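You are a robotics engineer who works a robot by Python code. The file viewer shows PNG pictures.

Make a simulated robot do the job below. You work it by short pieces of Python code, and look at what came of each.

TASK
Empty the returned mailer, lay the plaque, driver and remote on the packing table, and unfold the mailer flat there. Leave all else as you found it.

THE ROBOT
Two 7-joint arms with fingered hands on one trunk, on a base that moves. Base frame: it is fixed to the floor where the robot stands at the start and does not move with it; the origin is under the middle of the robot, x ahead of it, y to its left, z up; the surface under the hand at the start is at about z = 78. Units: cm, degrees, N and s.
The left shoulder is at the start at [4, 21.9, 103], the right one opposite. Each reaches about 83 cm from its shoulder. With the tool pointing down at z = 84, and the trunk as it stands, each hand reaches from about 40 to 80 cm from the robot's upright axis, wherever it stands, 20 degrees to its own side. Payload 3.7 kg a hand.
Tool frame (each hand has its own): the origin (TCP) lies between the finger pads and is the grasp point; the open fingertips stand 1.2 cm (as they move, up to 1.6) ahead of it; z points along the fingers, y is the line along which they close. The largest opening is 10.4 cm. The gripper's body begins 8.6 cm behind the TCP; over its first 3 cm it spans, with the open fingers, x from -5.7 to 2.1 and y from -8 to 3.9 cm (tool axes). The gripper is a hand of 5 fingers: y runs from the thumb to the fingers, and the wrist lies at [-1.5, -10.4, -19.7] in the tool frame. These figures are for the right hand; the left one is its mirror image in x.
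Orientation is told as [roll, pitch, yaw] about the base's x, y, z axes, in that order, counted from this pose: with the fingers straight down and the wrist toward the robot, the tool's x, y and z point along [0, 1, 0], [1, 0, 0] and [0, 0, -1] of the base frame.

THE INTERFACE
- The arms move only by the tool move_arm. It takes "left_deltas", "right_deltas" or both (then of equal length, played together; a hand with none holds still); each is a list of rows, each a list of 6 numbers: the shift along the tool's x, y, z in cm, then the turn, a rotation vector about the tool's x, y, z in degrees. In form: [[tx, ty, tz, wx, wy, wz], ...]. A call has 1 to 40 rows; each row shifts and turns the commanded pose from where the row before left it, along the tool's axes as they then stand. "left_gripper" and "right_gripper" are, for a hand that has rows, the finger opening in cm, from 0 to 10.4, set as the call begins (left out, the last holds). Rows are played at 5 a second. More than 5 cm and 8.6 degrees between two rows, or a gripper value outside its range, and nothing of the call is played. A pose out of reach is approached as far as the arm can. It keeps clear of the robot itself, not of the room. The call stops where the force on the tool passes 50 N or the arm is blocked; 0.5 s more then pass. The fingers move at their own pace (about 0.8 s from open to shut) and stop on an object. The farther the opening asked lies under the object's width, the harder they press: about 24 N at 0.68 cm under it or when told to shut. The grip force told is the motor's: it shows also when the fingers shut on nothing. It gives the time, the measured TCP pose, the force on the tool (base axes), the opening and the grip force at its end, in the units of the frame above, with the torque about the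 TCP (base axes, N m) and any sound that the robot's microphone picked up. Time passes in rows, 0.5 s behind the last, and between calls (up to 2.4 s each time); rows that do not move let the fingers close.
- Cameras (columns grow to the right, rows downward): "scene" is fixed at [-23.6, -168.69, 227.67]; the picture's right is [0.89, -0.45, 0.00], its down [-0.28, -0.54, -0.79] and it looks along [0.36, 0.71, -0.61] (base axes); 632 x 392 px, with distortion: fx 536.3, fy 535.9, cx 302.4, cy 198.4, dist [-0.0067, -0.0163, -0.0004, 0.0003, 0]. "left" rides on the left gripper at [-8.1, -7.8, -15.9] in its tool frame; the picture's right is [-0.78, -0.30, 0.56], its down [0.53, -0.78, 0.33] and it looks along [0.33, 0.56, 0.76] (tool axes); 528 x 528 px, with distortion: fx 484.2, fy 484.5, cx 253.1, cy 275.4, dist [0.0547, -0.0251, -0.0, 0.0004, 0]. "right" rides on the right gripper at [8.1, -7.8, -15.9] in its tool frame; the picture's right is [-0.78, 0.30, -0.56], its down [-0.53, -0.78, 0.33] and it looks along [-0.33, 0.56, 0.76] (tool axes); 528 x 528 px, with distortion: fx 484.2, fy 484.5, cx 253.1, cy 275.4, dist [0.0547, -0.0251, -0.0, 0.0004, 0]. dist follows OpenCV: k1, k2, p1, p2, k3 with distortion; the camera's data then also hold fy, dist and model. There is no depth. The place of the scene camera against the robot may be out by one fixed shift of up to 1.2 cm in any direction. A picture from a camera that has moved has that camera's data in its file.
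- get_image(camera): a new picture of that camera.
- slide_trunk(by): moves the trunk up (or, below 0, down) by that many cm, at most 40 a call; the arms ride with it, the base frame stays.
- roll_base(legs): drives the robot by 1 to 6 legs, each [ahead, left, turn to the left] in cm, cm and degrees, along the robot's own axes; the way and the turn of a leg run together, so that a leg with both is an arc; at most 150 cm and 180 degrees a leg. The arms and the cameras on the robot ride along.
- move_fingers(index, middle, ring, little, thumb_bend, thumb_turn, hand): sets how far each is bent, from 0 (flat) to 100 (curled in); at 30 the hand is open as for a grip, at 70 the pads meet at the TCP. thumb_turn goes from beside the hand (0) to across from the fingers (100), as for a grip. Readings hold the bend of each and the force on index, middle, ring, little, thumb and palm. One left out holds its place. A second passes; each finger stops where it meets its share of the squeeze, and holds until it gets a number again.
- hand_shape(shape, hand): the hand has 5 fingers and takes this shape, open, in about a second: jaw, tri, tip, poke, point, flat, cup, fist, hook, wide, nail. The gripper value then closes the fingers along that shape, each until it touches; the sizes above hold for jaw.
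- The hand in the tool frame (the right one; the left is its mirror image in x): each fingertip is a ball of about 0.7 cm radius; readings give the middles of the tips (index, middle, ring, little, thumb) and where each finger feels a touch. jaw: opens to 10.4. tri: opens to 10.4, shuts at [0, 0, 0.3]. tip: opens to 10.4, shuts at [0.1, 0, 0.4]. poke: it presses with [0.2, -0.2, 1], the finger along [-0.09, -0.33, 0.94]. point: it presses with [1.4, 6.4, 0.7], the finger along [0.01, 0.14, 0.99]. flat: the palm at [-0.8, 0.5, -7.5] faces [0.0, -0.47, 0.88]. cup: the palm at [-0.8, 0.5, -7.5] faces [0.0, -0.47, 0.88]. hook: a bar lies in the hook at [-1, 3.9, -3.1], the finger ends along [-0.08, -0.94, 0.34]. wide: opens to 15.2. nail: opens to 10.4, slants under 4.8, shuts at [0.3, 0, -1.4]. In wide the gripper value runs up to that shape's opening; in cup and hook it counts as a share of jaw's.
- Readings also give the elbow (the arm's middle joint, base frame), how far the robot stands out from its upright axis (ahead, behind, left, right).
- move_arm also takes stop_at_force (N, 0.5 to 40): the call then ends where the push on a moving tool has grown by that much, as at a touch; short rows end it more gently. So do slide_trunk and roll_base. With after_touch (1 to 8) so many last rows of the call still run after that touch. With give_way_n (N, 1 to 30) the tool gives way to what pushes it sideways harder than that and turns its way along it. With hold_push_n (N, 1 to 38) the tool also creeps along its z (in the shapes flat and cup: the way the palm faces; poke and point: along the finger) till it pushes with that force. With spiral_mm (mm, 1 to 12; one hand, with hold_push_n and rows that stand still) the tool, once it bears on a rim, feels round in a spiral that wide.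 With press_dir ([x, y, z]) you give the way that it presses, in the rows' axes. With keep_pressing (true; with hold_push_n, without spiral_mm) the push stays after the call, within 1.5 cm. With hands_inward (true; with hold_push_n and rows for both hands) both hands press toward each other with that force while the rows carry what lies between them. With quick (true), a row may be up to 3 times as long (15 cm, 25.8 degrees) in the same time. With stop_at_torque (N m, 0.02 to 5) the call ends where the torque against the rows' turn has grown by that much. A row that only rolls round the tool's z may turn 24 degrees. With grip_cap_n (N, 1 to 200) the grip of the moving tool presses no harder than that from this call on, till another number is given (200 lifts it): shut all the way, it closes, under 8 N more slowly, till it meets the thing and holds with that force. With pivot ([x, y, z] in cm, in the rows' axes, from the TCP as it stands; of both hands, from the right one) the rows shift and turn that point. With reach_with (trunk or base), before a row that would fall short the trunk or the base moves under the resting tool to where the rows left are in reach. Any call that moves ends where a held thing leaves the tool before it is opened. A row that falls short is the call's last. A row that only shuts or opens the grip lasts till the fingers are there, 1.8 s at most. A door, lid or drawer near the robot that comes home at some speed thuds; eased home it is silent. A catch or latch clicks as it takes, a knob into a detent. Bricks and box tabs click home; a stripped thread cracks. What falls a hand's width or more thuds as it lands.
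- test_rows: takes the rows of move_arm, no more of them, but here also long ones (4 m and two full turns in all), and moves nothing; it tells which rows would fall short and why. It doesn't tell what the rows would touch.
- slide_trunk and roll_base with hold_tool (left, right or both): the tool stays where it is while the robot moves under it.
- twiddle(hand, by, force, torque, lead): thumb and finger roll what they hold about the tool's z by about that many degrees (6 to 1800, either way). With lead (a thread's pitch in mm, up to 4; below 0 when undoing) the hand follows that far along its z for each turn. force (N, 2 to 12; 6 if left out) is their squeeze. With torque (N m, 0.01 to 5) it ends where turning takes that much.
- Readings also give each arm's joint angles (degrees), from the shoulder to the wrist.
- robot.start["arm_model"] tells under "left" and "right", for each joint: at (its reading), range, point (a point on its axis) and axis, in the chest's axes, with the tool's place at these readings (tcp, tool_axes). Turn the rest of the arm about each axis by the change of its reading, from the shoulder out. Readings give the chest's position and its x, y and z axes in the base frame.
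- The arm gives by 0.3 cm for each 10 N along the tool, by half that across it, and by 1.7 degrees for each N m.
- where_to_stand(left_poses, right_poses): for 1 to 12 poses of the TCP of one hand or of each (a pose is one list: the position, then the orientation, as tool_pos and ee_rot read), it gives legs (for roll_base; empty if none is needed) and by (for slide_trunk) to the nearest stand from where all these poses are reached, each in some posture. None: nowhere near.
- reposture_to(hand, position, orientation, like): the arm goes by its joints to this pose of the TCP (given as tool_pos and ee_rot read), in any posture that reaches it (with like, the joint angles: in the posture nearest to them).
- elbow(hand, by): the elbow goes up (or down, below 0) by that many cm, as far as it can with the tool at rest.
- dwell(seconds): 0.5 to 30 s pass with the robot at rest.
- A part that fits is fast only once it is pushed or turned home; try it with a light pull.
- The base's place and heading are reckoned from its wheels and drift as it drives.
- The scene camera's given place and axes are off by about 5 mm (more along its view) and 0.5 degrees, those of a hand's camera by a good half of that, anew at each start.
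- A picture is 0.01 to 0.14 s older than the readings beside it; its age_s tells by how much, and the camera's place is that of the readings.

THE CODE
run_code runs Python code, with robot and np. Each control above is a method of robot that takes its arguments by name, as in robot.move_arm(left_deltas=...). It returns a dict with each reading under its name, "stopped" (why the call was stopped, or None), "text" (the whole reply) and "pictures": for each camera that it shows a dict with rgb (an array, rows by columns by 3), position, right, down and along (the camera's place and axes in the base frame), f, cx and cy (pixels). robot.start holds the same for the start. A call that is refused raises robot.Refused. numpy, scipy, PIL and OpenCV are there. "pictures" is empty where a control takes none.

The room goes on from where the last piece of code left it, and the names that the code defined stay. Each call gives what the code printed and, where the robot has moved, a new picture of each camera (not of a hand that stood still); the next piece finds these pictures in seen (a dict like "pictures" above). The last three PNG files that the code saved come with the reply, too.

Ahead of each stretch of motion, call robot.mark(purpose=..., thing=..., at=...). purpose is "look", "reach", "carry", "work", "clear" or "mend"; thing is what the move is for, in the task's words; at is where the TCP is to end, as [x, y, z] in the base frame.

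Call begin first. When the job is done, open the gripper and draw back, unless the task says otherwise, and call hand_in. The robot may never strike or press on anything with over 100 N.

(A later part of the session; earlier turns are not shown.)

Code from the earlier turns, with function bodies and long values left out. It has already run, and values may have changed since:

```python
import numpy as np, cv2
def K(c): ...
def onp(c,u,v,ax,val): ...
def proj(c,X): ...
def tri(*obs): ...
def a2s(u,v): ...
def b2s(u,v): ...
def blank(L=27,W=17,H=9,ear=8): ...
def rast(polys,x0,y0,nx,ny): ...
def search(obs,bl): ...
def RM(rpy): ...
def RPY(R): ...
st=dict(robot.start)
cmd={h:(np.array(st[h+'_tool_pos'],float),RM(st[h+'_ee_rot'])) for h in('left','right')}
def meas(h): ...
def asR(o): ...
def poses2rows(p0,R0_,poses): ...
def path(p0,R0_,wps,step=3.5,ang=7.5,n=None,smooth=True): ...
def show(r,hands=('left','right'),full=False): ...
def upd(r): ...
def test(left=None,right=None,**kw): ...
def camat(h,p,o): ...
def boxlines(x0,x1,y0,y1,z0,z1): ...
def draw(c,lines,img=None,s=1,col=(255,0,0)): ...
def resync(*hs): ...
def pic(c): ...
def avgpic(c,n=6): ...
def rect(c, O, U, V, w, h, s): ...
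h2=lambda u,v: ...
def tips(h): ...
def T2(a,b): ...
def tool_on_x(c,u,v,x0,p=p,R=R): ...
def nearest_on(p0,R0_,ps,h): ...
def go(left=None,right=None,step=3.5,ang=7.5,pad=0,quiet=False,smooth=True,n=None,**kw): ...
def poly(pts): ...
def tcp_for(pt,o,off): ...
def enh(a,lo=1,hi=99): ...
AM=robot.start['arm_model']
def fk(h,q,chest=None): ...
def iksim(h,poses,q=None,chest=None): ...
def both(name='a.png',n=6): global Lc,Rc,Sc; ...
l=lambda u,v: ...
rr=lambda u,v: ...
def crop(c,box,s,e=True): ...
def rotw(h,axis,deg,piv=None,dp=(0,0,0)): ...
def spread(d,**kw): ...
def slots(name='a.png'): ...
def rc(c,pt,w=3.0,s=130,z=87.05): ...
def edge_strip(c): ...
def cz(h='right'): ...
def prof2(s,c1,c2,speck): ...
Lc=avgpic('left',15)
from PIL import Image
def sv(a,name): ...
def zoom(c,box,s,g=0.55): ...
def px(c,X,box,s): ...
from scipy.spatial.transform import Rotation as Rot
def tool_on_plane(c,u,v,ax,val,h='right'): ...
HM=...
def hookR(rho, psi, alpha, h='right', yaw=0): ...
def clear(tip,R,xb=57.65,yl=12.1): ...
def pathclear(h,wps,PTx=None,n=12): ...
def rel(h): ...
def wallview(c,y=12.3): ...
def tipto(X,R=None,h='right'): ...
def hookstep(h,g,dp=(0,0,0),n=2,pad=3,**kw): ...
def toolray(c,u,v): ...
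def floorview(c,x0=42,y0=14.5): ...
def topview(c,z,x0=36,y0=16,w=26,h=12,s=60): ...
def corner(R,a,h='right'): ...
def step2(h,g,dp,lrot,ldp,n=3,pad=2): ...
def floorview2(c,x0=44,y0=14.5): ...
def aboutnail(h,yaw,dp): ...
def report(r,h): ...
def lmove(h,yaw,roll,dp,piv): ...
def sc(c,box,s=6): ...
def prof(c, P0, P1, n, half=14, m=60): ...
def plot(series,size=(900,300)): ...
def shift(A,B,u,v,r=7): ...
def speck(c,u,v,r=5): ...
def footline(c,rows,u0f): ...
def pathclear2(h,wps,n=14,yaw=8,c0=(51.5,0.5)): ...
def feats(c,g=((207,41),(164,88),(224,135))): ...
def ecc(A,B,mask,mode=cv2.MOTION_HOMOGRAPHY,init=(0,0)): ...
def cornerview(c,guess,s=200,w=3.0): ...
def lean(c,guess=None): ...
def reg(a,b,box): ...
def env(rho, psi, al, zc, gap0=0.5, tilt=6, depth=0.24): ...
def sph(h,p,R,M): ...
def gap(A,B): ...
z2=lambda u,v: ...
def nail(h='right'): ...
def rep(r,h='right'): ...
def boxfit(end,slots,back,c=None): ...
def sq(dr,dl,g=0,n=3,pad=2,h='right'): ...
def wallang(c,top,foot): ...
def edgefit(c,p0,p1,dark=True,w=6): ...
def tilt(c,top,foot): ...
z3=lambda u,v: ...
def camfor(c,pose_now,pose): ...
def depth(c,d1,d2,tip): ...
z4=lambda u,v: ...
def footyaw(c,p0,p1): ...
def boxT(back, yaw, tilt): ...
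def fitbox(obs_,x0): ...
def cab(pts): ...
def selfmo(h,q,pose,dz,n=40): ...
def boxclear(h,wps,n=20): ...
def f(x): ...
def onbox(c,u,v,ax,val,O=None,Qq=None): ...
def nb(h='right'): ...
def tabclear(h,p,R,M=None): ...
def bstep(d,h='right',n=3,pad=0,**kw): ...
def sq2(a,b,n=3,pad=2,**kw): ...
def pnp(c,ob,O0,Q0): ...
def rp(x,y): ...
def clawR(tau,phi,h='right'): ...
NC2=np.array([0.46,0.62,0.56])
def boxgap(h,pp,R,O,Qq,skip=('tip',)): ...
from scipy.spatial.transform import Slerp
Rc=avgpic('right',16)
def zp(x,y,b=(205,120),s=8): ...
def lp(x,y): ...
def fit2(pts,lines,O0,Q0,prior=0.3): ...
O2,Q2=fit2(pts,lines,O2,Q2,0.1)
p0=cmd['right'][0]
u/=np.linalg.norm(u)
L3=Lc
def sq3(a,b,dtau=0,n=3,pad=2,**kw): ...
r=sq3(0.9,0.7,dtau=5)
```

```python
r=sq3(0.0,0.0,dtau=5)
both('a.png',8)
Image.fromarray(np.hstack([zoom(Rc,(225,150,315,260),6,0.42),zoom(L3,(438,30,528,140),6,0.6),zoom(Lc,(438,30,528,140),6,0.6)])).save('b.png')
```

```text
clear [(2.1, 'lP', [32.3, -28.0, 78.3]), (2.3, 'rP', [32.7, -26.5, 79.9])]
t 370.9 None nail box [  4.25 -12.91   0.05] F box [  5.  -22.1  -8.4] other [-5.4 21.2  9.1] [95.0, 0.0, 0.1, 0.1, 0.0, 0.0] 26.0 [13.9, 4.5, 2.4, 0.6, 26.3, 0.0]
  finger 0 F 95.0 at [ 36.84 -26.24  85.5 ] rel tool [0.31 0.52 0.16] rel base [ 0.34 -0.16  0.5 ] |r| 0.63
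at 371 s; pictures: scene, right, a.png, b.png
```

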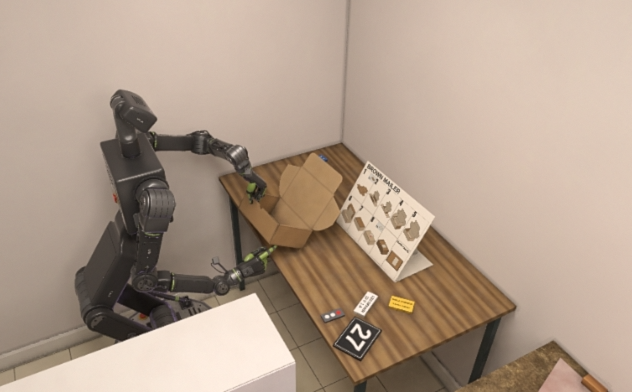

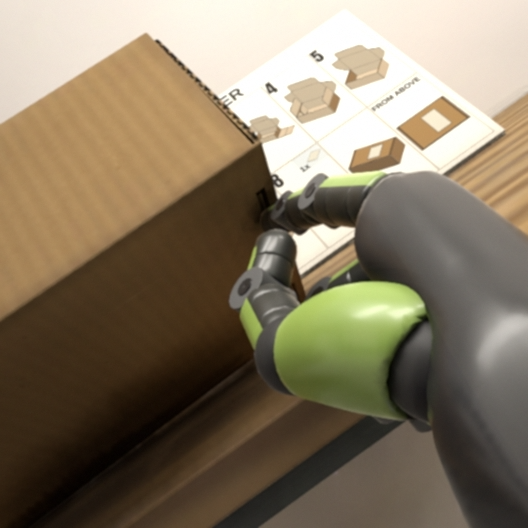

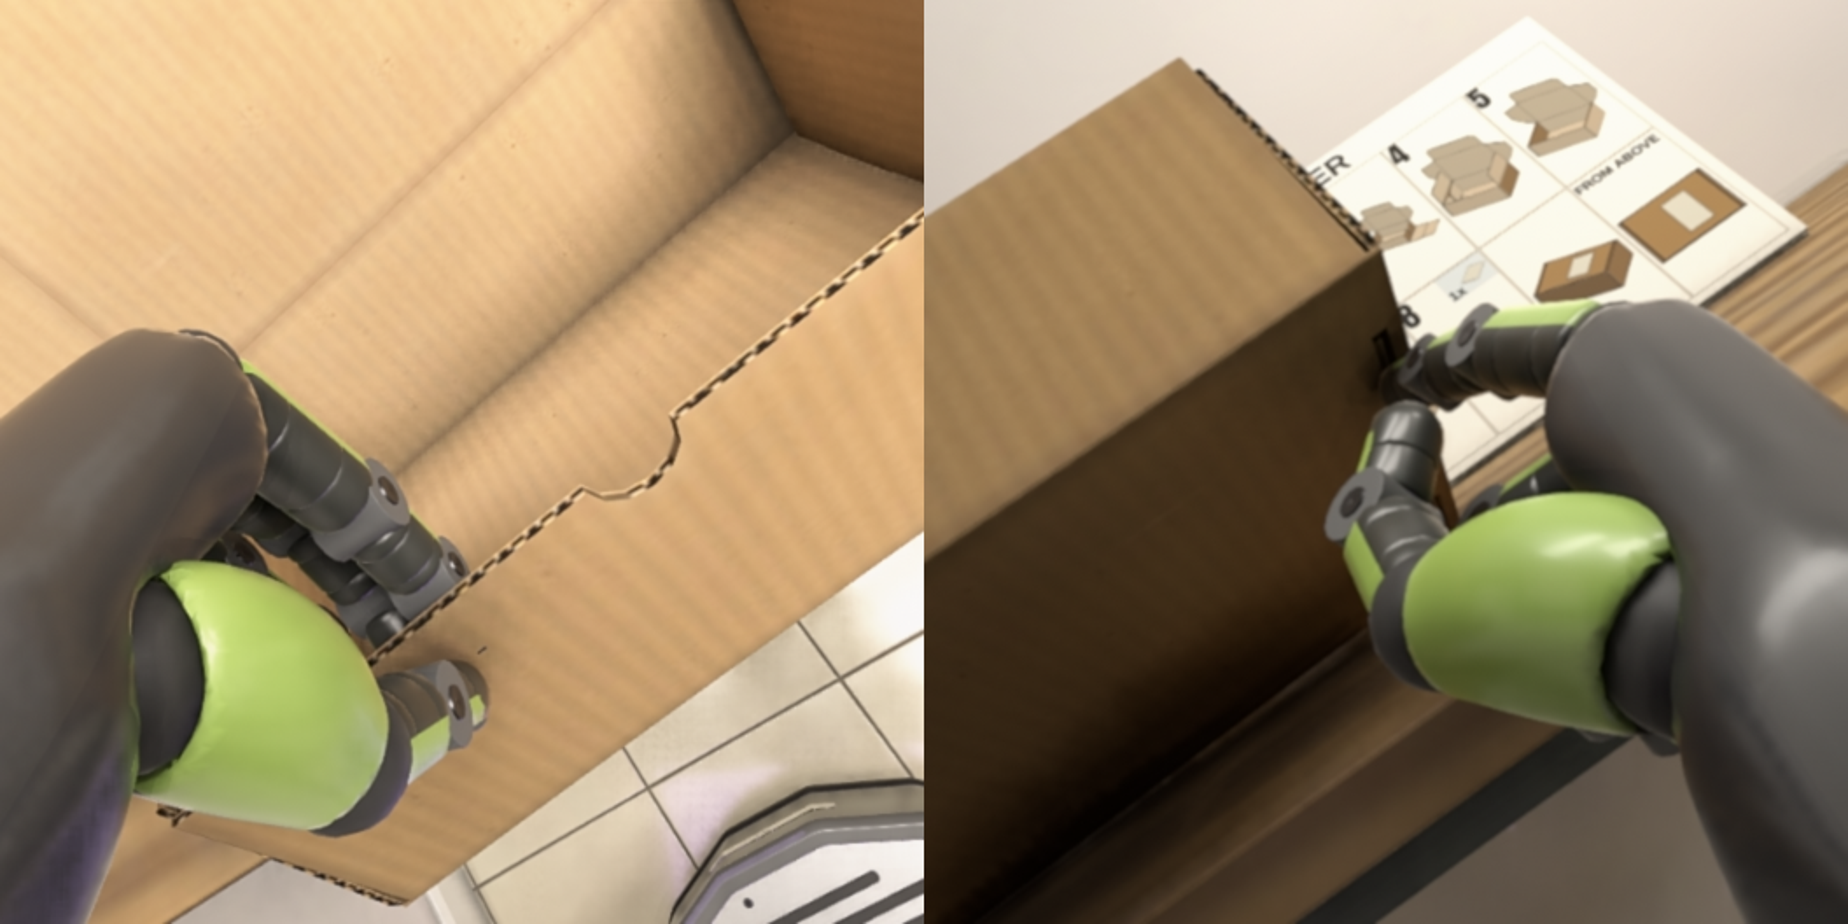

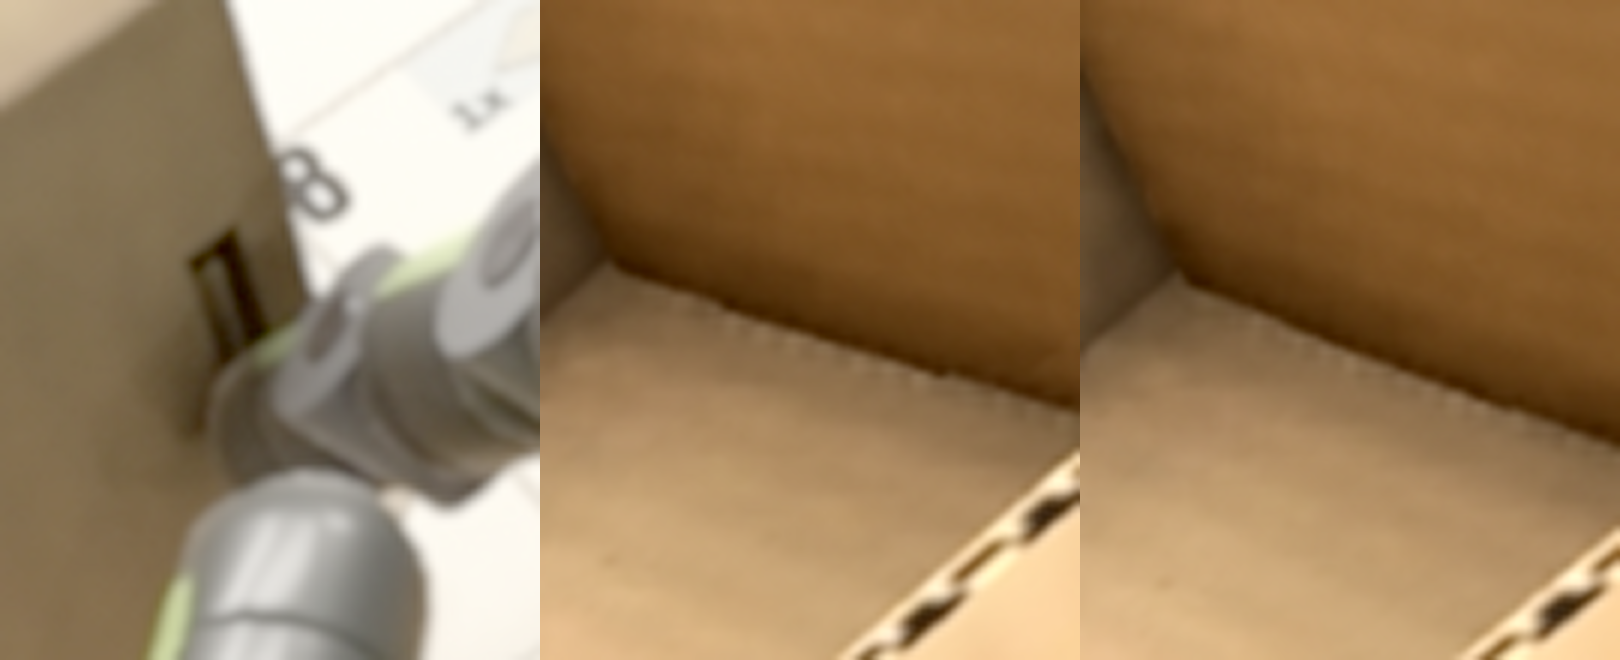

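```python
robot.mark(purpose='mend',thing='lock tab of the mailer',at=(cmd['right'][0]-u*1.9).round(1).tolist())
r=sq3(-1.8,-1.5,dtau=-10,n=3,pad=1)
both('a.png',8)
Image.fromarray(np.hstack([zoom(Rc,(215,150,305,260),6,0.42),zoom(L3,(438,30,528,140),6,0.6),zoom(Lc,(438,30,528,140),6,0.6)])).save('b.png')
```

```text
clear [(1.73, 'rP', [32.9, -27.0, 79.0]), (2.06, 'lP', [32.3, -28.2, 77.3])]
t 372.2 None nail box [  4.1  -11.96  -0.31] F box [  1.2 -12.7  -4.4] other [-2.  12.5  5. ] [36.8, 0.0, 0.0, 0.0, 0.0, 0.1] 36.0 [13.9, 4.4, 2.3, 0.7, 23.2, 0.1]
  finger 0 F 36.8 at [ 36.51 -24.96  85.45] rel tool [0.55 0.38 0.46] rel base [0.44 0.1  0.68] |r| 0.81
at 372 s; pictures: scene, right, left, a.png, b.png
```

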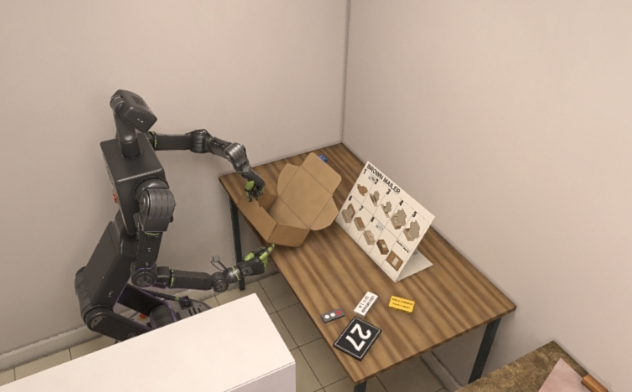

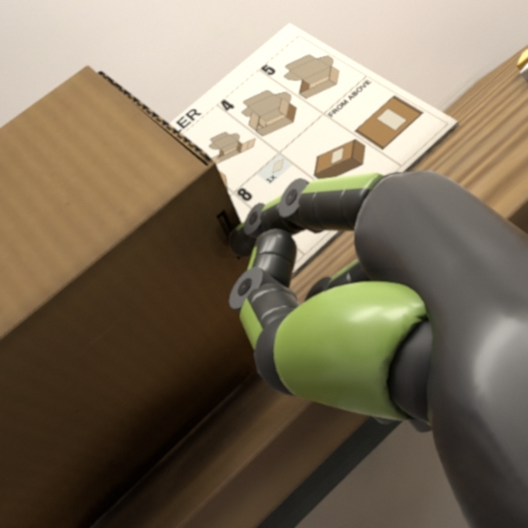

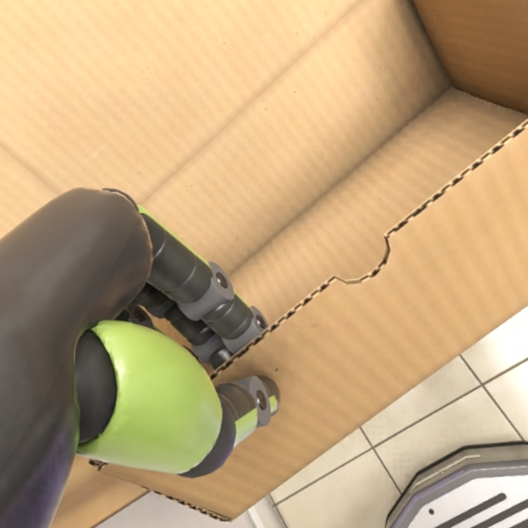

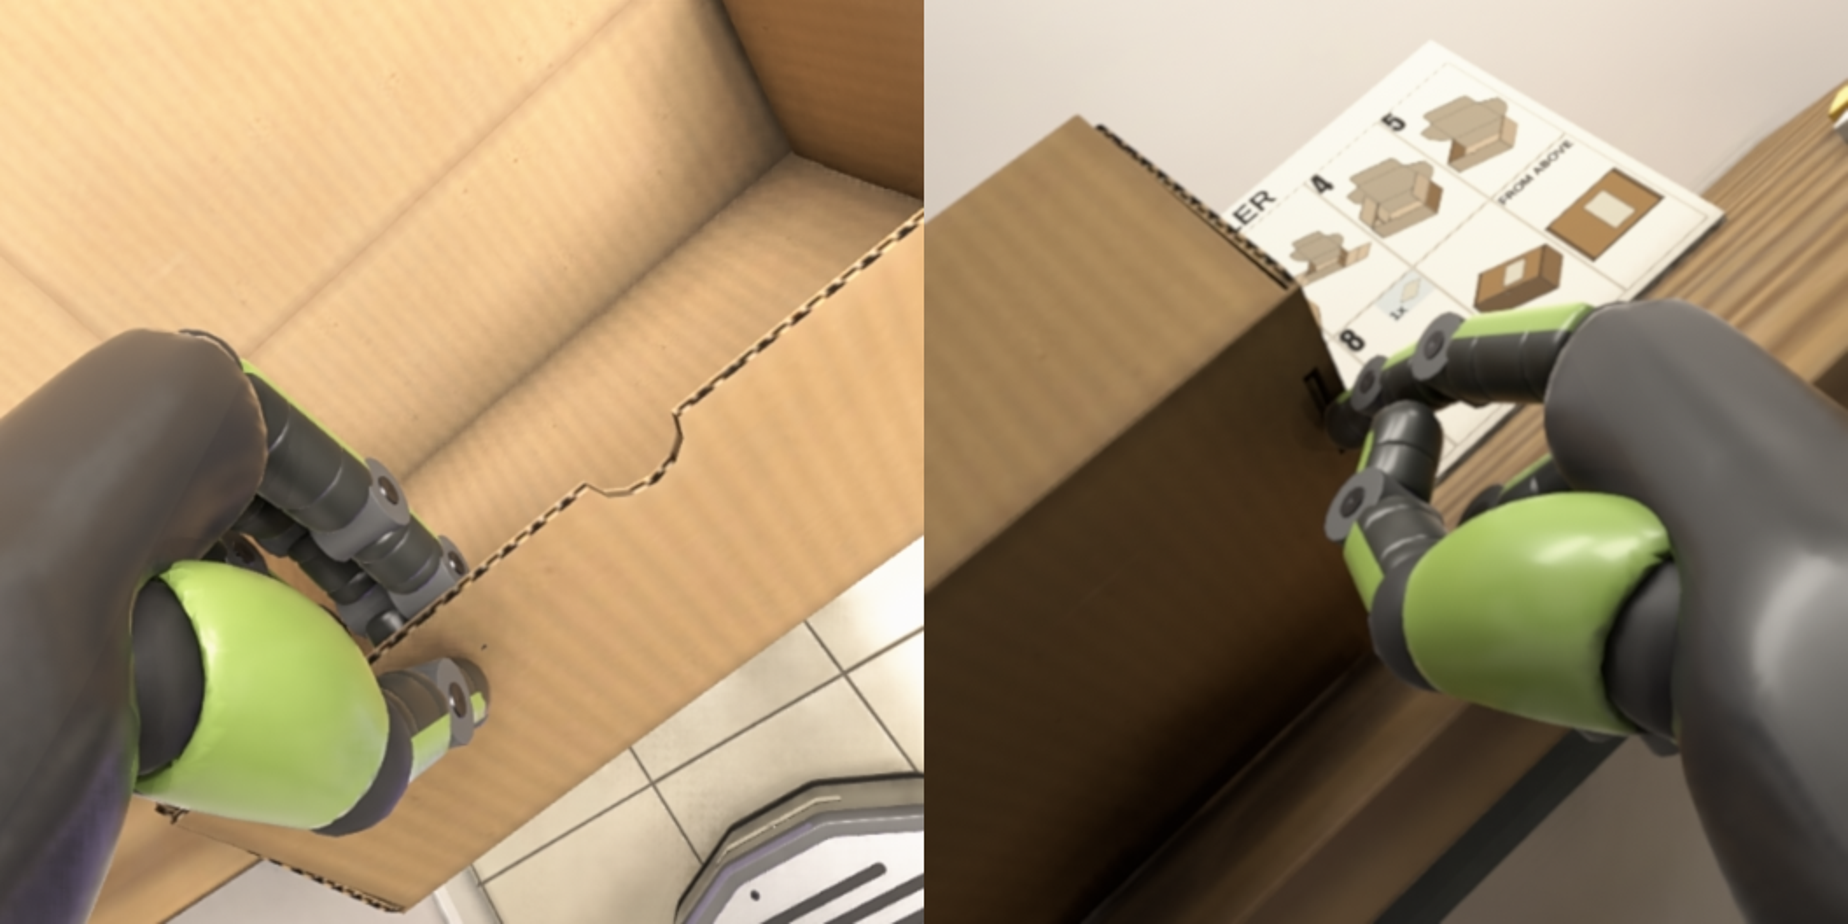

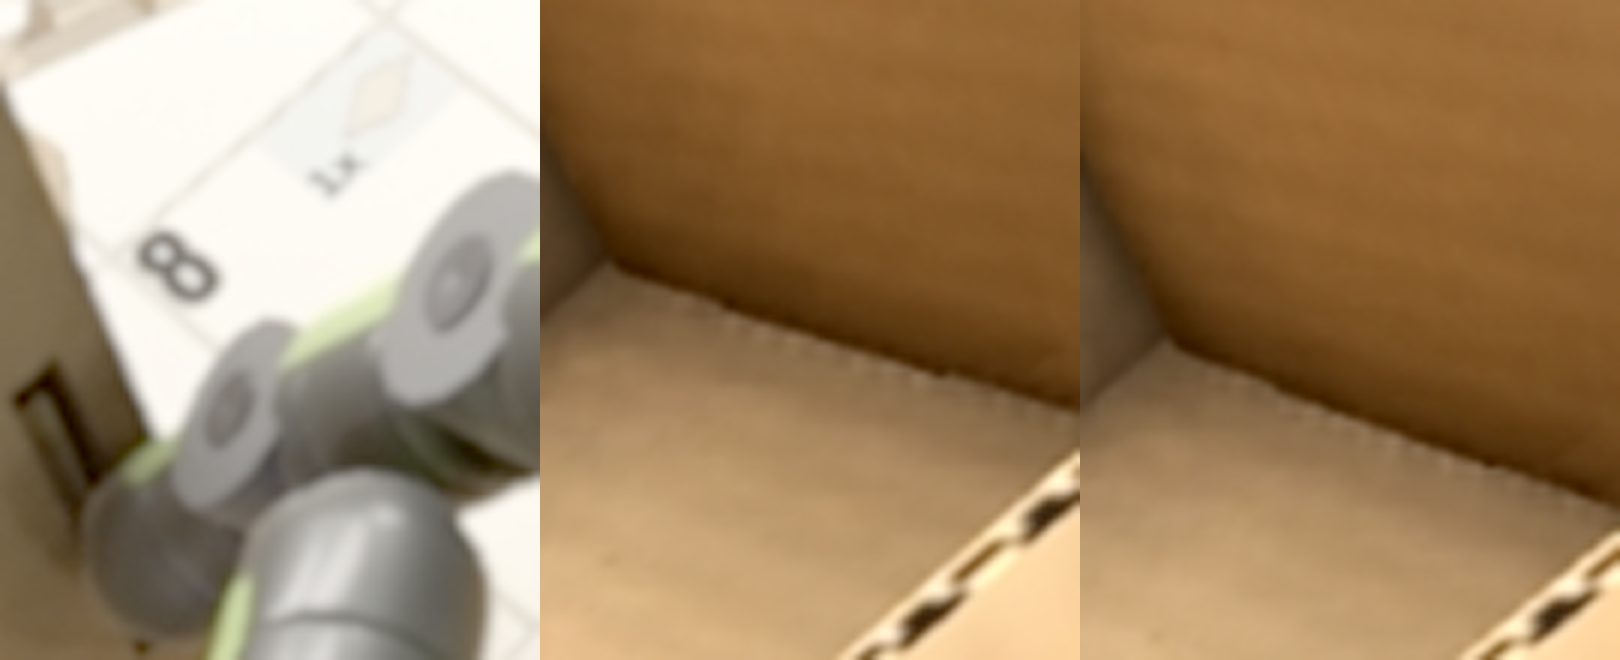

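```python
p1=cmd['right'][0]+Q2@np.array([0,-1.9,-1.3]);print(tabclear('right',p1,cmd['right'][1]))
r=go(right=[(p1,None)],left=[(cmd['left'][0]+u*0.3,None)],n=3,pad=2,smooth=False,quiet=True);rep(r);print(r['right_finger forces'],r['right_bend'],r['right_grip_force'])
both('a.png',8)
```

```text
[(2.0, 'rP', [32.4, -27.6, 78.5]), (2.51, 'lP', [31.9, -28.8, 76.8]), (2.57, 'mP', [32.5, -26.7, 80.1]), (3.72, 'rD', [30.7, -25.8, 77.8])]
t 373.5 None F [0.43, 0.18, -0.03] other [0.14, -0.18, -0.52] tip [ 36.12 -27.58  84.31] nail [ 36.74 -27.65  84.97] [1.46, 6.29, -0.04] 29.0 [93.7, -21.7, -55.9]
  other [35.24, -6.83, 94.41] [-7.2, 16.6, -5.7] [13.9, 4.0, 2.9, 0.7, 21.3, 0.0]
[0.1, 0.0, 0.0, 0.1, 0.1, 0.0] [29.0, 100.0, 100.0, 100.0, 98.0, 87.0] 0.1
at 374 s; pictures: scene, right, left, a.png
```

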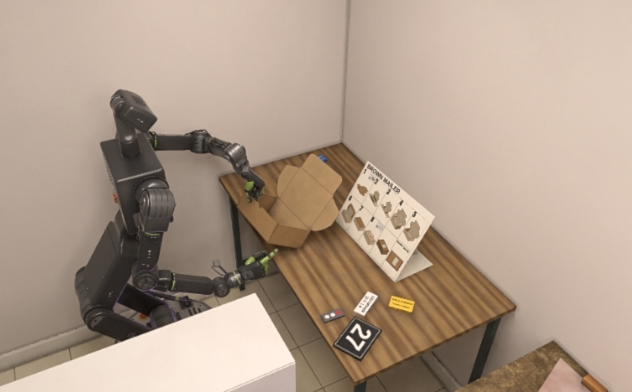

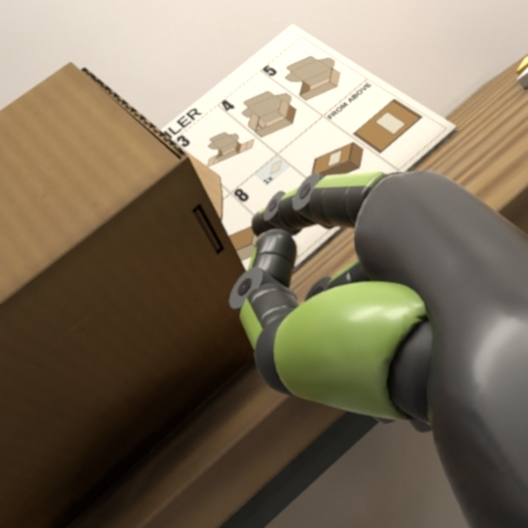

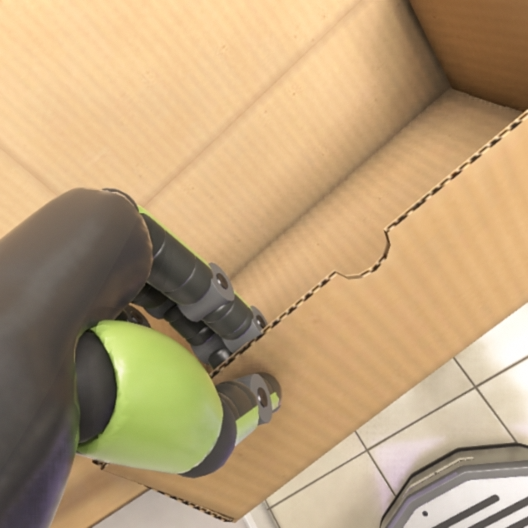

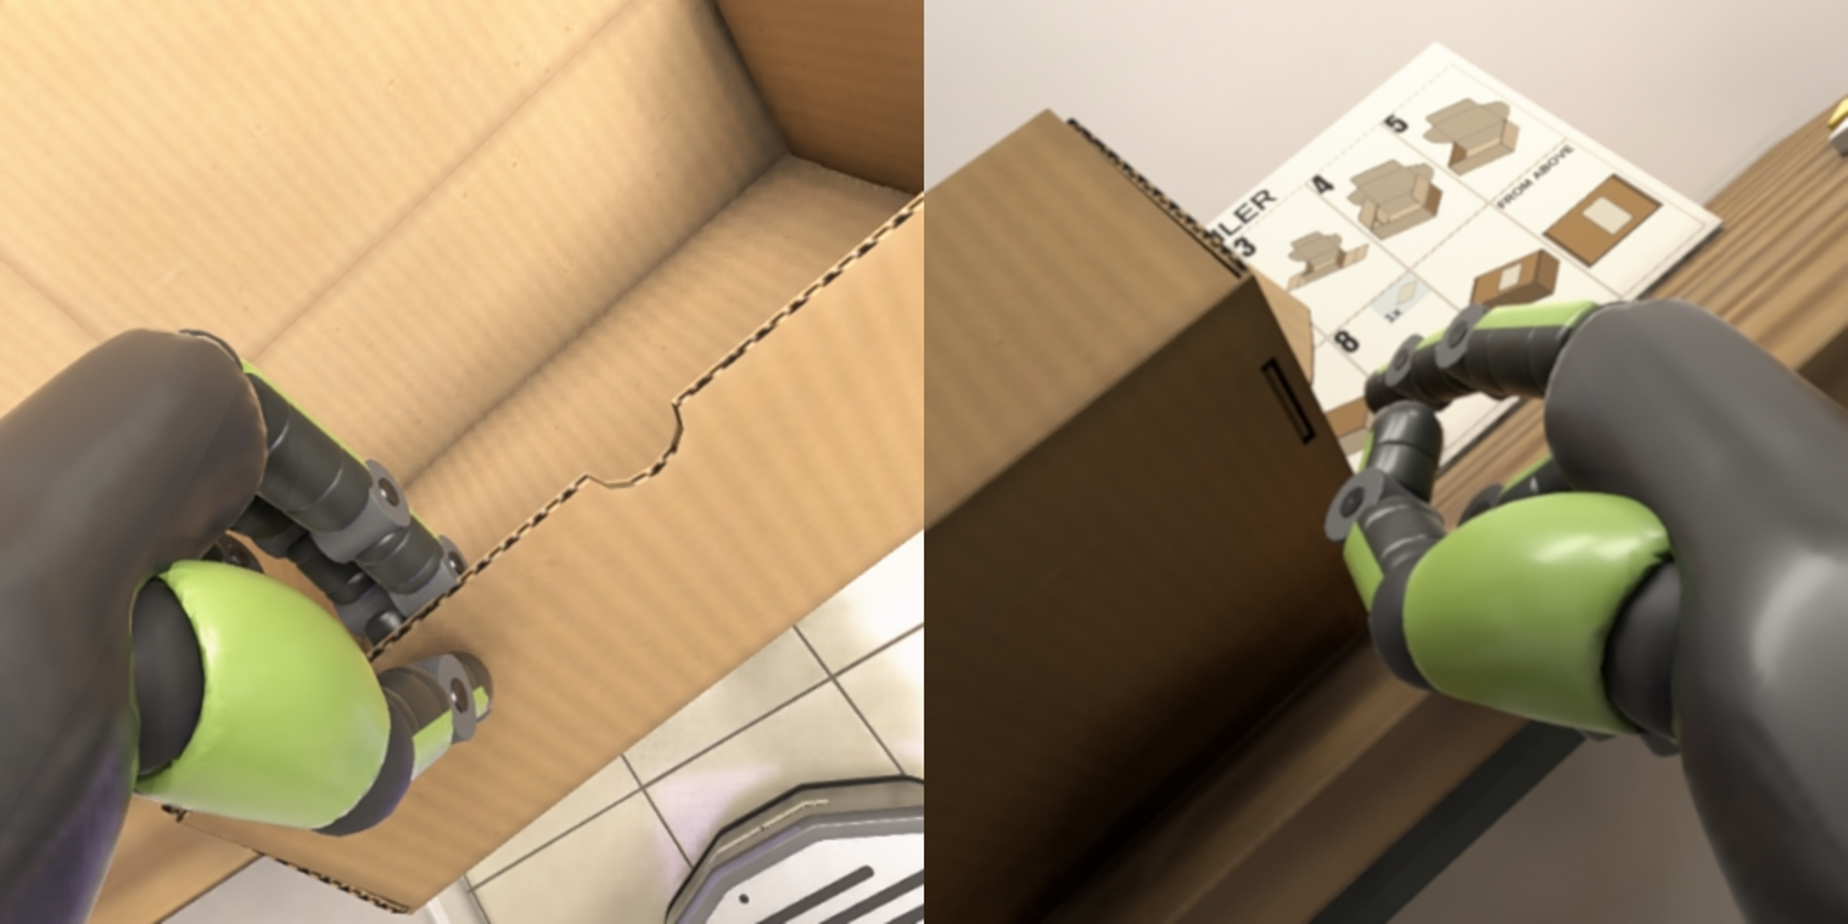

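```python
print(st['text'])
print(AM['right']['range'])
Rc_=clawR(25,42);cc=Rc_@NC2
for yb in (-6,0,4):
    pr,_=tipto(np.array([33.2,yb-12.8,77.97])-cc,Rc_)
    pl=np.array([36.5,yb-11.0,79.2])
    o=robot.where_to_stand(left_poses=[list(pl)+[-12,5,0]],right_poses=[list(pr)+list(RPY(Rc_))])
    print(yb,pr.round(1),np.round(RPY(Rc_)),{k:v for k,v in o.items() if k in('legs','by','text')})
```

```text
t: 373.5
left_tool_pos: [35.24, -6.83, 94.41]
left_ee_rot: [-7.2, 16.6, -5.7]
left_force: [0.7, -0.8, 0.1]
left_mean force: [0.14, -0.18, -0.52]
left_ft_torque: [-0.03, 0.02, 0.04]
left_opening: 0.02
left_grip_force: 24.0
left_shape: wide
left_bend: [69.0, 71.0, 71.0, 72.0, 69.0, 100.0]
left_finger forces: [13.9, 4.0, 2.9, 0.7, 21.3, 0.0]
left_fingertips: [[-0.54, 0.64, 0.56], [1.18, 0.49, 0.29], [2.83, 0.16, 0.01], [4.17, 0.22, -1.27], [0.36, -0.72, 0.14]]
left_touch: [[-0.57, 0.25, 0.33], [0.98, 0.03, 0.05], [2.62, -0.3, -0.15], [4.09, -0.26, -1.38], [0.45, -0.2, 0.28]]
left_joint angles: [68.2, 11.2, -69.6, 100.5, 52.0, -97.3, 75.8]
left_elbow: [25.5, 25.22, 107.28]
right_tool_pos: [33.26, -23.11, 80.63]
right_ee_rot: [93.7, -21.7, -55.9]
right_force: [-0.1, 0.1, -0.1]
right_mean force: [0.43, 0.18, -0.03]
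right_ft_torque: [0.01, 0.05, 0.02]
right_opening: 0.0
right_grip_force: 0.1
right_shape: point
right_bend: [29.0, 100.0, 100.0, 100.0, 98.0, 87.0]
right_finger forces: [0.1, 0.0, 0.0, 0.1, 0.1, 0.0]
right_fingertips: [[1.46, 6.29, -0.04], [-0.88, -0.71, -5.77], [-2.48, -1.07, -6.33], [-3.75, -1.04, -6.68], [1.82, 3.08, -2.68]]
right_joint angles: [-20.2, -3.2, 10.8, 86.4, 163.6, -41.3, -89.3]
right_elbow: [-13.43, -21.57, 88.0]
left joints allow a turn about the tool's z of: [150.0, -110.0]
right joints allow a turn about the tool's z of: [240.0, -120.0]
trunk travel left (down, up): [-42.2, 5.0]
robot x, y, heading: [-8.05, -1.04, -0.1]
stands out: [50.0, 32.9, 32.3, 30.9]
chest position: [-7.87, -1.03, 118.41]
chest axes: [[1.0, -0.0027, -0.0012], [0.0027, 1.0, 0.0005], [0.0012, -0.0005, 1.0]]
[[-66.0, 170.0], [-23.0, 147.0], [-147.0, 147.0], [2.0, 144.0], [-164.0, 164.0], [-115.0, 115.0], [-172.0, 172.0]]
-6 [ 33.5 -13.6  73. ] [134. -31. -84.] {'text': 'legs: []\nby: -30.0', 'legs': [], 'by': -30.0}
0 [33.5 -7.6 73. ] [134. -31. -84.] {'text': 'legs: []\nby: -30.0', 'legs': [], 'by': -30.0}
4 [33.5 -3.6 73. ] [134. -31. -84.] {'text': 'legs: []\nby: -30.0', 'legs': [], 'by': -30.0}
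at 374 s; pictures: scene
```

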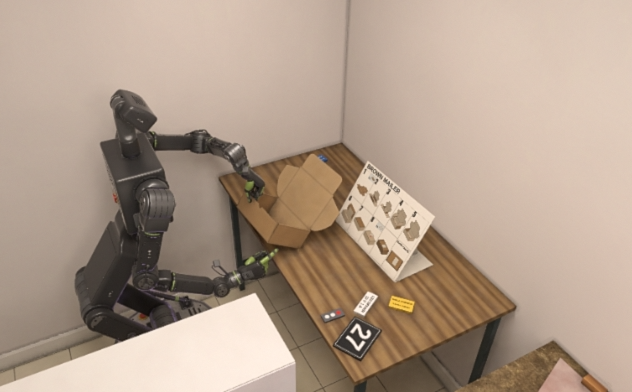

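```python
cp0=np.array(st['chest position']);cR0=np.array(st['chest axes']).T
def post(h,pose,dz,dx=0,q0=None,p0=None,nn=14):
    p0=p0 or meas(h);q=st[h+'_joint angles'] if q0 is None else q0
    ps=path(p0[0],p0[1],[pose],n=nn);out=None
    for i,P in enumerate(ps):
        ch=(cp0+np.array([dx,0,dz])*(i+1)/nn,cR0)
        q,e,err=iksim(h,[P],q,ch)[0]
    return q.round(),e.round(1),round(float(err),3),fk(h,q,ch)[2][5].round(1)
for dz in (-20,-26,-32):
  for dx in (0,-8):
    for phi in (42,52):
        Rq=clawR(25,phi);pr,_=tipto(np.array([33.2,-14.8,77.97])-Rq@NC2,Rq)
        print(dz,dx,phi,'R',post('right',(pr,Rq),dz,dx))
    for rp_ in ([-12,5,0],[-20,0,-30]):
        print('      L',rp_,post('left',(np.array([36.5,-13,79.2]),RM(rp_)),dz,dx))
print(RM([-12,5,0]).round(2))
```

```text
-20 0 42 R (array([  -6.,  -23.,    9.,   72.,  164.,  -79., -108.]), array([ -5. , -10.8,  69.1]), 0.02, array([ 20.6, -10.3,  54.7]))
-20 0 52 R (array([ -13.,  -23.,    6.,   83.,  164.,  -67., -111.]), array([ -8.9, -10.7,  69.5]), 0.081, array([ 17.6, -11.2,  56.8]))
      L [-12, 5, 0] (array([ 72.,   2., -71.,  99.,  42., -98.,  87.]), array([26.5, 20.2, 89.3]), 0.0, array([27.7, -7.4, 99. ]))
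      L [-20, 0, -30] (array([ 67.,  13., -65., 102.,  52., -75.,  56.]), array([25.1, 25.9, 86.8]), 0.001, array([31.5, -0.7, 97.2]))
-20 -8 42 R (array([  10.,  -22.,   14.,   55.,  164.,  -81., -110.]), array([ -4.8, -11.4,  69.7]), 0.0, array([20.5, -9.7, 54.9]))
-20 -8 52 R (array([   3.,  -23.,   11.,   68.,  164.,  -68., -113.]), array([ -8.7, -11. ,  69.2]), 0.068, array([ 17.8, -10.8,  56.5]))
      L [-12, 5, 0] (array([ 75.,   1., -69.,  82.,  43., -88.,  76.]), array([18.8, 19.3, 90.8]), 0.0, array([27.7, -7.4, 99. ]))
      L [-20, 0, -30] (array([ 70.,   9., -63.,  82.,  58., -69.,  42.]), array([18. , 23.8, 88.3]), 0.0, array([31.5, -0.7, 97.2]))
-26 0 42 R (array([ -11.,  -23.,    3.,   88.,  164.,  -66., -108.]), array([ -7.6, -10.6,  63.4]), 0.041, array([ 20.5, -11. ,  54.8]))
-26 0 52 R (array([ -18.,  -22.,   -0.,   99.,  164.,  -54., -111.]), array([-11.2, -10.8,  64. ]), 0.098, array([ 17.4, -11.7,  57.1]))
      L [-12, 5, 0] (array([  78.,    1.,  -66.,   98.,   47., -103.,   86.]), array([27.3, 19.3, 86.9]), 0.0, array([27.7, -7.4, 99. ]))
      L [-20, 0, -30] (array([ 72.,  10., -60., 101.,  58., -81.,  56.]), array([26.4, 24.9, 83.8]), 0.001, array([31.5, -0.7, 97.2]))
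-26 -8 42 R (array([   5.,  -22.,    8.,   73.,  164.,  -67., -109.]), array([ -7.4, -11.2,  63.3]), 0.041, array([ 20.7, -11. ,  54.7]))
-26 -8 52 R (array([  -2.,  -23.,    5.,   85.,  164.,  -54., -112.]), array([-11.1, -10.7,  63.1]), 0.087, array([ 17.6, -11.5,  56.9]))
      L [-12, 5, 0] (array([ 81.,  -1., -65.,  80.,  47., -93.,  74.]), array([19.5, 18.6, 88.3]), 0.0, array([27.7, -7.4, 99. ]))
      L [-20, 0, -30] (array([ 75.,   7., -59.,  82.,  61., -75.,  42.]), array([18.9, 23. , 85.4]), 0.0, array([31.5, -0.7, 97.2]))
-32 0 42 R (array([ -13.,  -23.,   -2.,  102.,  164.,  -55., -109.]), array([ -8.8, -10.4,  57.6]), 0.043, array([ 20.4, -11. ,  54.9]))
-32 0 52 R (array([ -20.,  -23.,   -5.,  111.,  164.,  -43., -113.]), array([-12.1, -10.5,  58.3]), 0.092, array([ 17.2, -11.5,  57.2]))
      L [-12, 5, 0] (array([  85.,   -1.,  -61.,   95.,   53., -107.,   85.]), array([27.7, 18.3, 84.8]), 0.001, array([27.7, -7.4, 99. ]))
      L [-20, 0, -30] (array([ 79.,   8., -56.,  98.,  62., -86.,  56.]), array([27.3, 23.6, 81.3]), 0.001, array([31.5, -0.7, 97.2]))
-32 -8 42 R (array([   3.,  -23.,    4.,   87.,  164.,  -55., -109.]), array([ -8.7, -10.7,  57.3]), 0.044, array([ 20.6, -11.1,  54.8]))
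-32 -8 52 R (array([  -4.,  -22.,    1.,   98.,  164.,  -41., -112.]), array([-11.9, -10.8,  57.1]), 0.104, array([ 17.4, -12. ,  57. ]))
      L [-12, 5, 0] (array([ 88.,  -3., -62.,  77.,  51., -97.,  72.]), array([19.6, 17.6, 86.1]), 0.001, array([27.7, -7.4, 99. ]))
      L [-20, 0, -30] (array([ 81.,   5., -55.,  79.,  65., -80.,  42.]), array([19.6, 21.9, 82.8]), 0.001, array([31.5, -0.7, 97.2]))
[[-0.02  1.   -0.09]
 [ 0.98  0.   -0.21]
 [-0.21 -0.09 -0.97]]
at 374 s; pictures: none, as the robot has not moved
```

```python
for ty in (-27,-21):
  for yaw in (0,8,16):
    Y=Rot.from_euler('z',yaw,degrees=True).as_matrix()
    for dz in (-20,-27):
        Rq=Y@clawR(25,42);tabp=np.array([33.2,ty,77.97]);pr,_=tipto(tabp-Rq@NC2,Rq)
        a=post('right',(pr,Rq),dz,0);b=post('left',(tabp+Y@[3.5,1.7,1.2],Y@RM([-15,3,-15])),dz,0)
        print(ty,yaw,dz,'R',a[0],a[1],a[2],' L',b[0],b[2])
```

```text
-27 0 -20 R [ -5. -17.  22.  78. 164. -75. -92.] [ -4.8 -14.4  67.9] 0.001  L [ 74. -14. -72.  78.  41. -82.  74.] 0.001
-27 0 -27 R [ -9. -18.  17.  95. 164. -61. -92.] [ -7.  -13.5  61.3] 0.001  L [ 81. -15. -67.  76.  47. -88.  72.] 0.0
-27 8 -20 R [ -6. -13.  19.  79. 164. -74. -86.] [ -5.7 -16.5  67.4] 0.001  L [ 74. -15. -73.  79.  38. -87.  83.] 0.001
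-27 8 -27 R [-11. -14.  15.  96. 164. -60. -84.] [ -7.8 -15.9  60.7] 0.001  L [ 82. -16. -68.  78.  44. -92.  81.] 0.0
-27 16 -20 R [ -8.  -9.  16.  79. 164. -74. -79.] [ -6.3 -18.7  67. ] 0.001  L [ 74. -16. -74.  80.  36. -93.  91.] 0.001
-27 16 -27 R [-11.  -9.  14.  96. 164. -60. -77.] [ -8.4 -18.5  60.3] 0.0  L [ 82. -18. -68.  78.  42. -97.  89.] 0.0
-21 0 -20 R [  -6.  -21.   15.   76.  164.  -76. -100.] [ -5.3 -12.2  68.6] 0.001  L [ 72.  -3. -71.  91.  43. -85.  74.] 0.0
-21 0 -27 R [ -11.  -22.    9.   94.  164.  -63. -100.] [ -7.6 -11.4  62.1] 0.0  L [ 79.  -5. -65.  89.  49. -91.  73.] 0.001
-21 8 -20 R [ -8. -16.  12.  78. 164. -75. -94.] [ -6.2 -14.4  67.9] 0.001  L [ 72.  -4. -72.  92.  40. -91.  83.] 0.0
-21 8 -27 R [-12. -17.   7.  95. 164. -61. -93.] [ -8.5 -13.8  61.3] 0.001  L [ 80.  -6. -66.  91.  46. -96.  82.] 0.001
-21 16 -20 R [ -9. -12.   9.  79. 164. -74. -87.] [ -6.8 -16.6  67.4] 0.001  L [ 72.  -5. -73.  93.  37. -96.  91.] 0.0
-21 16 -27 R [-13. -12.   6.  96. 164. -60. -86.] [ -9.  -16.4  60.8] 0.001  L [  80.   -7.  -67.   92.   43. -101.   90.] 0.001
at 374 s; pictures: none, as the robot has not moved
```

```python
Image.fromarray(zoom(Rc,(170,140,250,270),7,0.42)).save('b.png')
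pts=[(Rc,rp(1252,276),[0,-13.58,0],1),(Rc,rp(1274,358),[2.48,-12.98,0],1),(Rc,rp(1261,368),[2.48,-12.62,0],1),(Rc,rp(1303,444),[6.06,-12.62,0],1),(Lc,lp(790,156),[17.2,-12.7,0.22],0.3)]
lines=[(Rc,rp(926,528),[0,-13,0],[0,0,0],1),(Rc,rp(1055,918),[17.7,-13,0],[17.7,5,0],0.5),(Rc,rp(1360,637),[17.7,-13,0],[17.7,5,0],0.5),(Rc,rp(1350,470),[0,-13.58,0],[9,-13.58,0],1)]
O2,Q2=fit2(pts,lines,O2,Q2,0.1)
e=Rot.from_matrix(Q2).as_euler('xyz',degrees=True);Bk=O2+Q2@[17.7,0,0];print(Bk)
ax=np.array([-np.sin(np.radians(e[2])),np.cos(np.radians(e[2])),0]);Bk[2]=77.97
pL,RL=cmd['left'];WL=[]
for s_ in np.linspace(0,1,7)[1:]:
    Rr=Rot.from_rotvec(-ax*np.radians(e[1])*s_).as_matrix();Rh_=Rot.from_rotvec(-ax*np.radians(25)*s_).as_matrix()
    WL.append((Bk+Rr@(pL-Bk)+np.array([-0.6,0.3,0.0])*s_,Rh_@RL))
print([w[0].round(1) for w in WL],RPY(WL[-1][1]))
test(left=WL)
```

```text
O [ 32.   -13.21  88.4 ] rpy [-0.4 36.4  6.1] res [ 1.4 -1.8 -1.7  0.8 -0.6  0.2  0.4  2.   0.3 -3.   0.1 -0.1 -0.1 -0.4  0.   0.2 -0.1]
[ 46.16 -11.7   77.89]
[array([33.6, -7. , 93.2]), array([32. , -7.1, 91.9]), array([30.5, -7.2, 90.4]), array([29.2, -7.3, 88.7]), array([28. , -7.3, 87. ]), array([27.1, -7.4, 85.1])] [-2.15 -7.48 -5.15]
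4 rows: every row is in reach
left fingertips at the last pose, as now bent (base frame): [[27.6, -7.9, 84.7], [27.7, -6.3, 84.8], [27.5, -4.6, 85.0], [27.5, -3.1, 86.2], [26.4, -7.0, 84.8]]
at 374 s; pictures: scene, b.png
```

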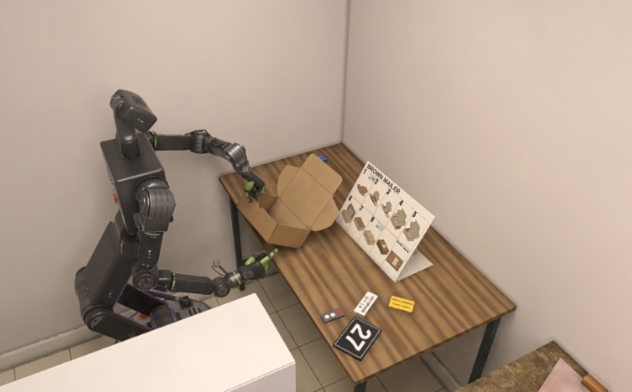

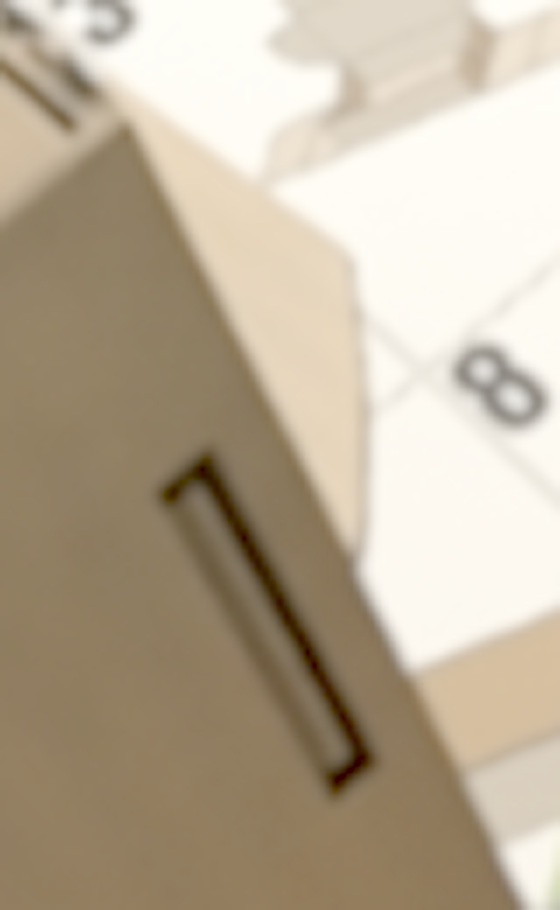

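```python
Yb=Rot.from_euler('z',6,degrees=True).as_matrix()
Rmid=Slerp([0,1],Rot.from_matrix([cmd['right'][1],Yb@clawR(25,42)]))(0.25).as_matrix()
WR=[(np.array([30.,-26,77.5]),None),(np.array([28.5,-26.5,70.5]),Rmid)]
test(right=WR)
PR=path(*cmd['right'],WR,n=12);WL2=[(cmd['left'][0],None,0.01)]
PL=path(*cmd['left'],WL,n=12,smooth=False)
for i,P in enumerate(PR):
    s_=(i+1)/12;Rr=Rot.from_rotvec(-ax*np.radians(e[1])*s_).as_matrix()
    print(i,tabclear('right',*P)[0][:2],boxgap('right',*P,Bk+Rr@(O2-Bk)+np.array([-0.6,0.3,0])*s_,Rr@Q2,skip=())[0],gap(sph('right',*P,HM),sph('left',*PL[i],HM))[0])
```

```text
4 rows: every row is in reach
right fingertips at the last pose, as now bent (base frame): [[30.8, -31.3, 74.3], [24.0, -29.6, 68.1], [24.1, -30.1, 66.5], [24.3, -30.6, 65.3], [27.1, -30.2, 72.8]]
0 (2.59, 'rP') (1.93, 'tip') (20.2, 'tI', 'tip')
1 (3.22, 'mP') (2.38, 'tip') (20.6, 'tI', 'tip')
2 (3.76, 'mP') (2.84, 'tip') (21.0, 'tI', 'tip')
3 (3.44, 'tip') (3.3, 'tip') (21.4, 'tI', 'tip')
4 (3.12, 'tip') (3.7, 'tip') (21.7, 'tI', 'tip')
5 (2.79, 'tip') (3.98, 'tip') (22.0, 'tI', 'tI')
6 (2.55, 'tip') (4.18, 'tip') (22.1, 'tI', 'tI')
7 (2.6, 'tip') (4.36, 'tip') (22.2, 'tI', 'tip')
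8 (2.89, 'tip') (4.55, 'tip') (22.4, 'tI', 'tI')
9 (3.21, 'tip') (4.72, 'tip') (22.5, 'tI', 'tI')
10 (3.53, 'tip') (4.88, 'tip') (22.6, 'tI', 'tI')
11 (3.85, 'tip') (5.02, 'tip') (22.7, 'tI', 'tI')
at 374 s; pictures: scene
```

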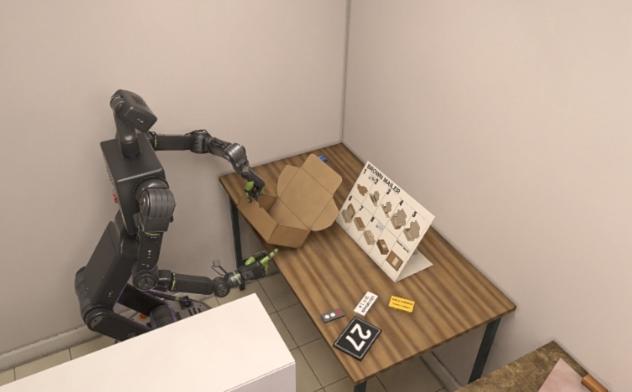

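```python
robot.mark(purpose='carry',thing='mailer',at=WL[-1][0].round(1).tolist())
WL[-1]=(WL[-1][0]+[0,0,0.15],WL[-1][1])
r=go(left=WL,right=WR,n=12,pad=2,quiet=True);rep(r,'left');print(r['left_finger forces'],r['right_joint angles'],r['right_elbow'])
both('a.png')
```

```text
t 377.4 None F [0.57, 0.15, 0.75] other [-0.01, -0.13, -0.07] tip [27.46 -8.17 85.  ] nail [28.09 -8.69 84.61] [-0.67, 0.45, 0.4] 70.0 [-2.3, -7.9, -5.4]
  finger 0 F 16.1 at [27.1  -8.15 84.99] rel tool [-0.02 -0.36 -0.04] rel base [-0.36  0.02 -0.01] |r| 0.36
  finger 1 F 3.7 at [27.09 -6.47 85.06] rel tool [-0.03 -0.48 -0.08] rel base [-0.49  0.02  0.01] |r| 0.49
  finger 2 F 4.5 at [26.93 -4.68 85.17] rel tool [ 0.02 -0.42 -0.12] rel base [-0.43  0.07  0.06] |r| 0.44
  finger 4 F 24.0 at [26.78 -7.06 85.05] rel tool [ 0.    0.45 -0.01] rel base [ 0.44 -0.04  0.07] |r| 0.45
  other [28.6, -26.7, 70.36] [103.1, -25.1, -60.3] [0.1, 0.0, 0.0, 0.1, 0.0, 0.0]
[16.1, 3.7, 4.5, 0.0, 24.0, 0.1] [-2.2, 0.4, 23.4, 33.4, 160.5, -85.7, -91.4] [-3.42, -23.75, 86.74]
at 377 s; pictures: scene, right, left, a.png
```

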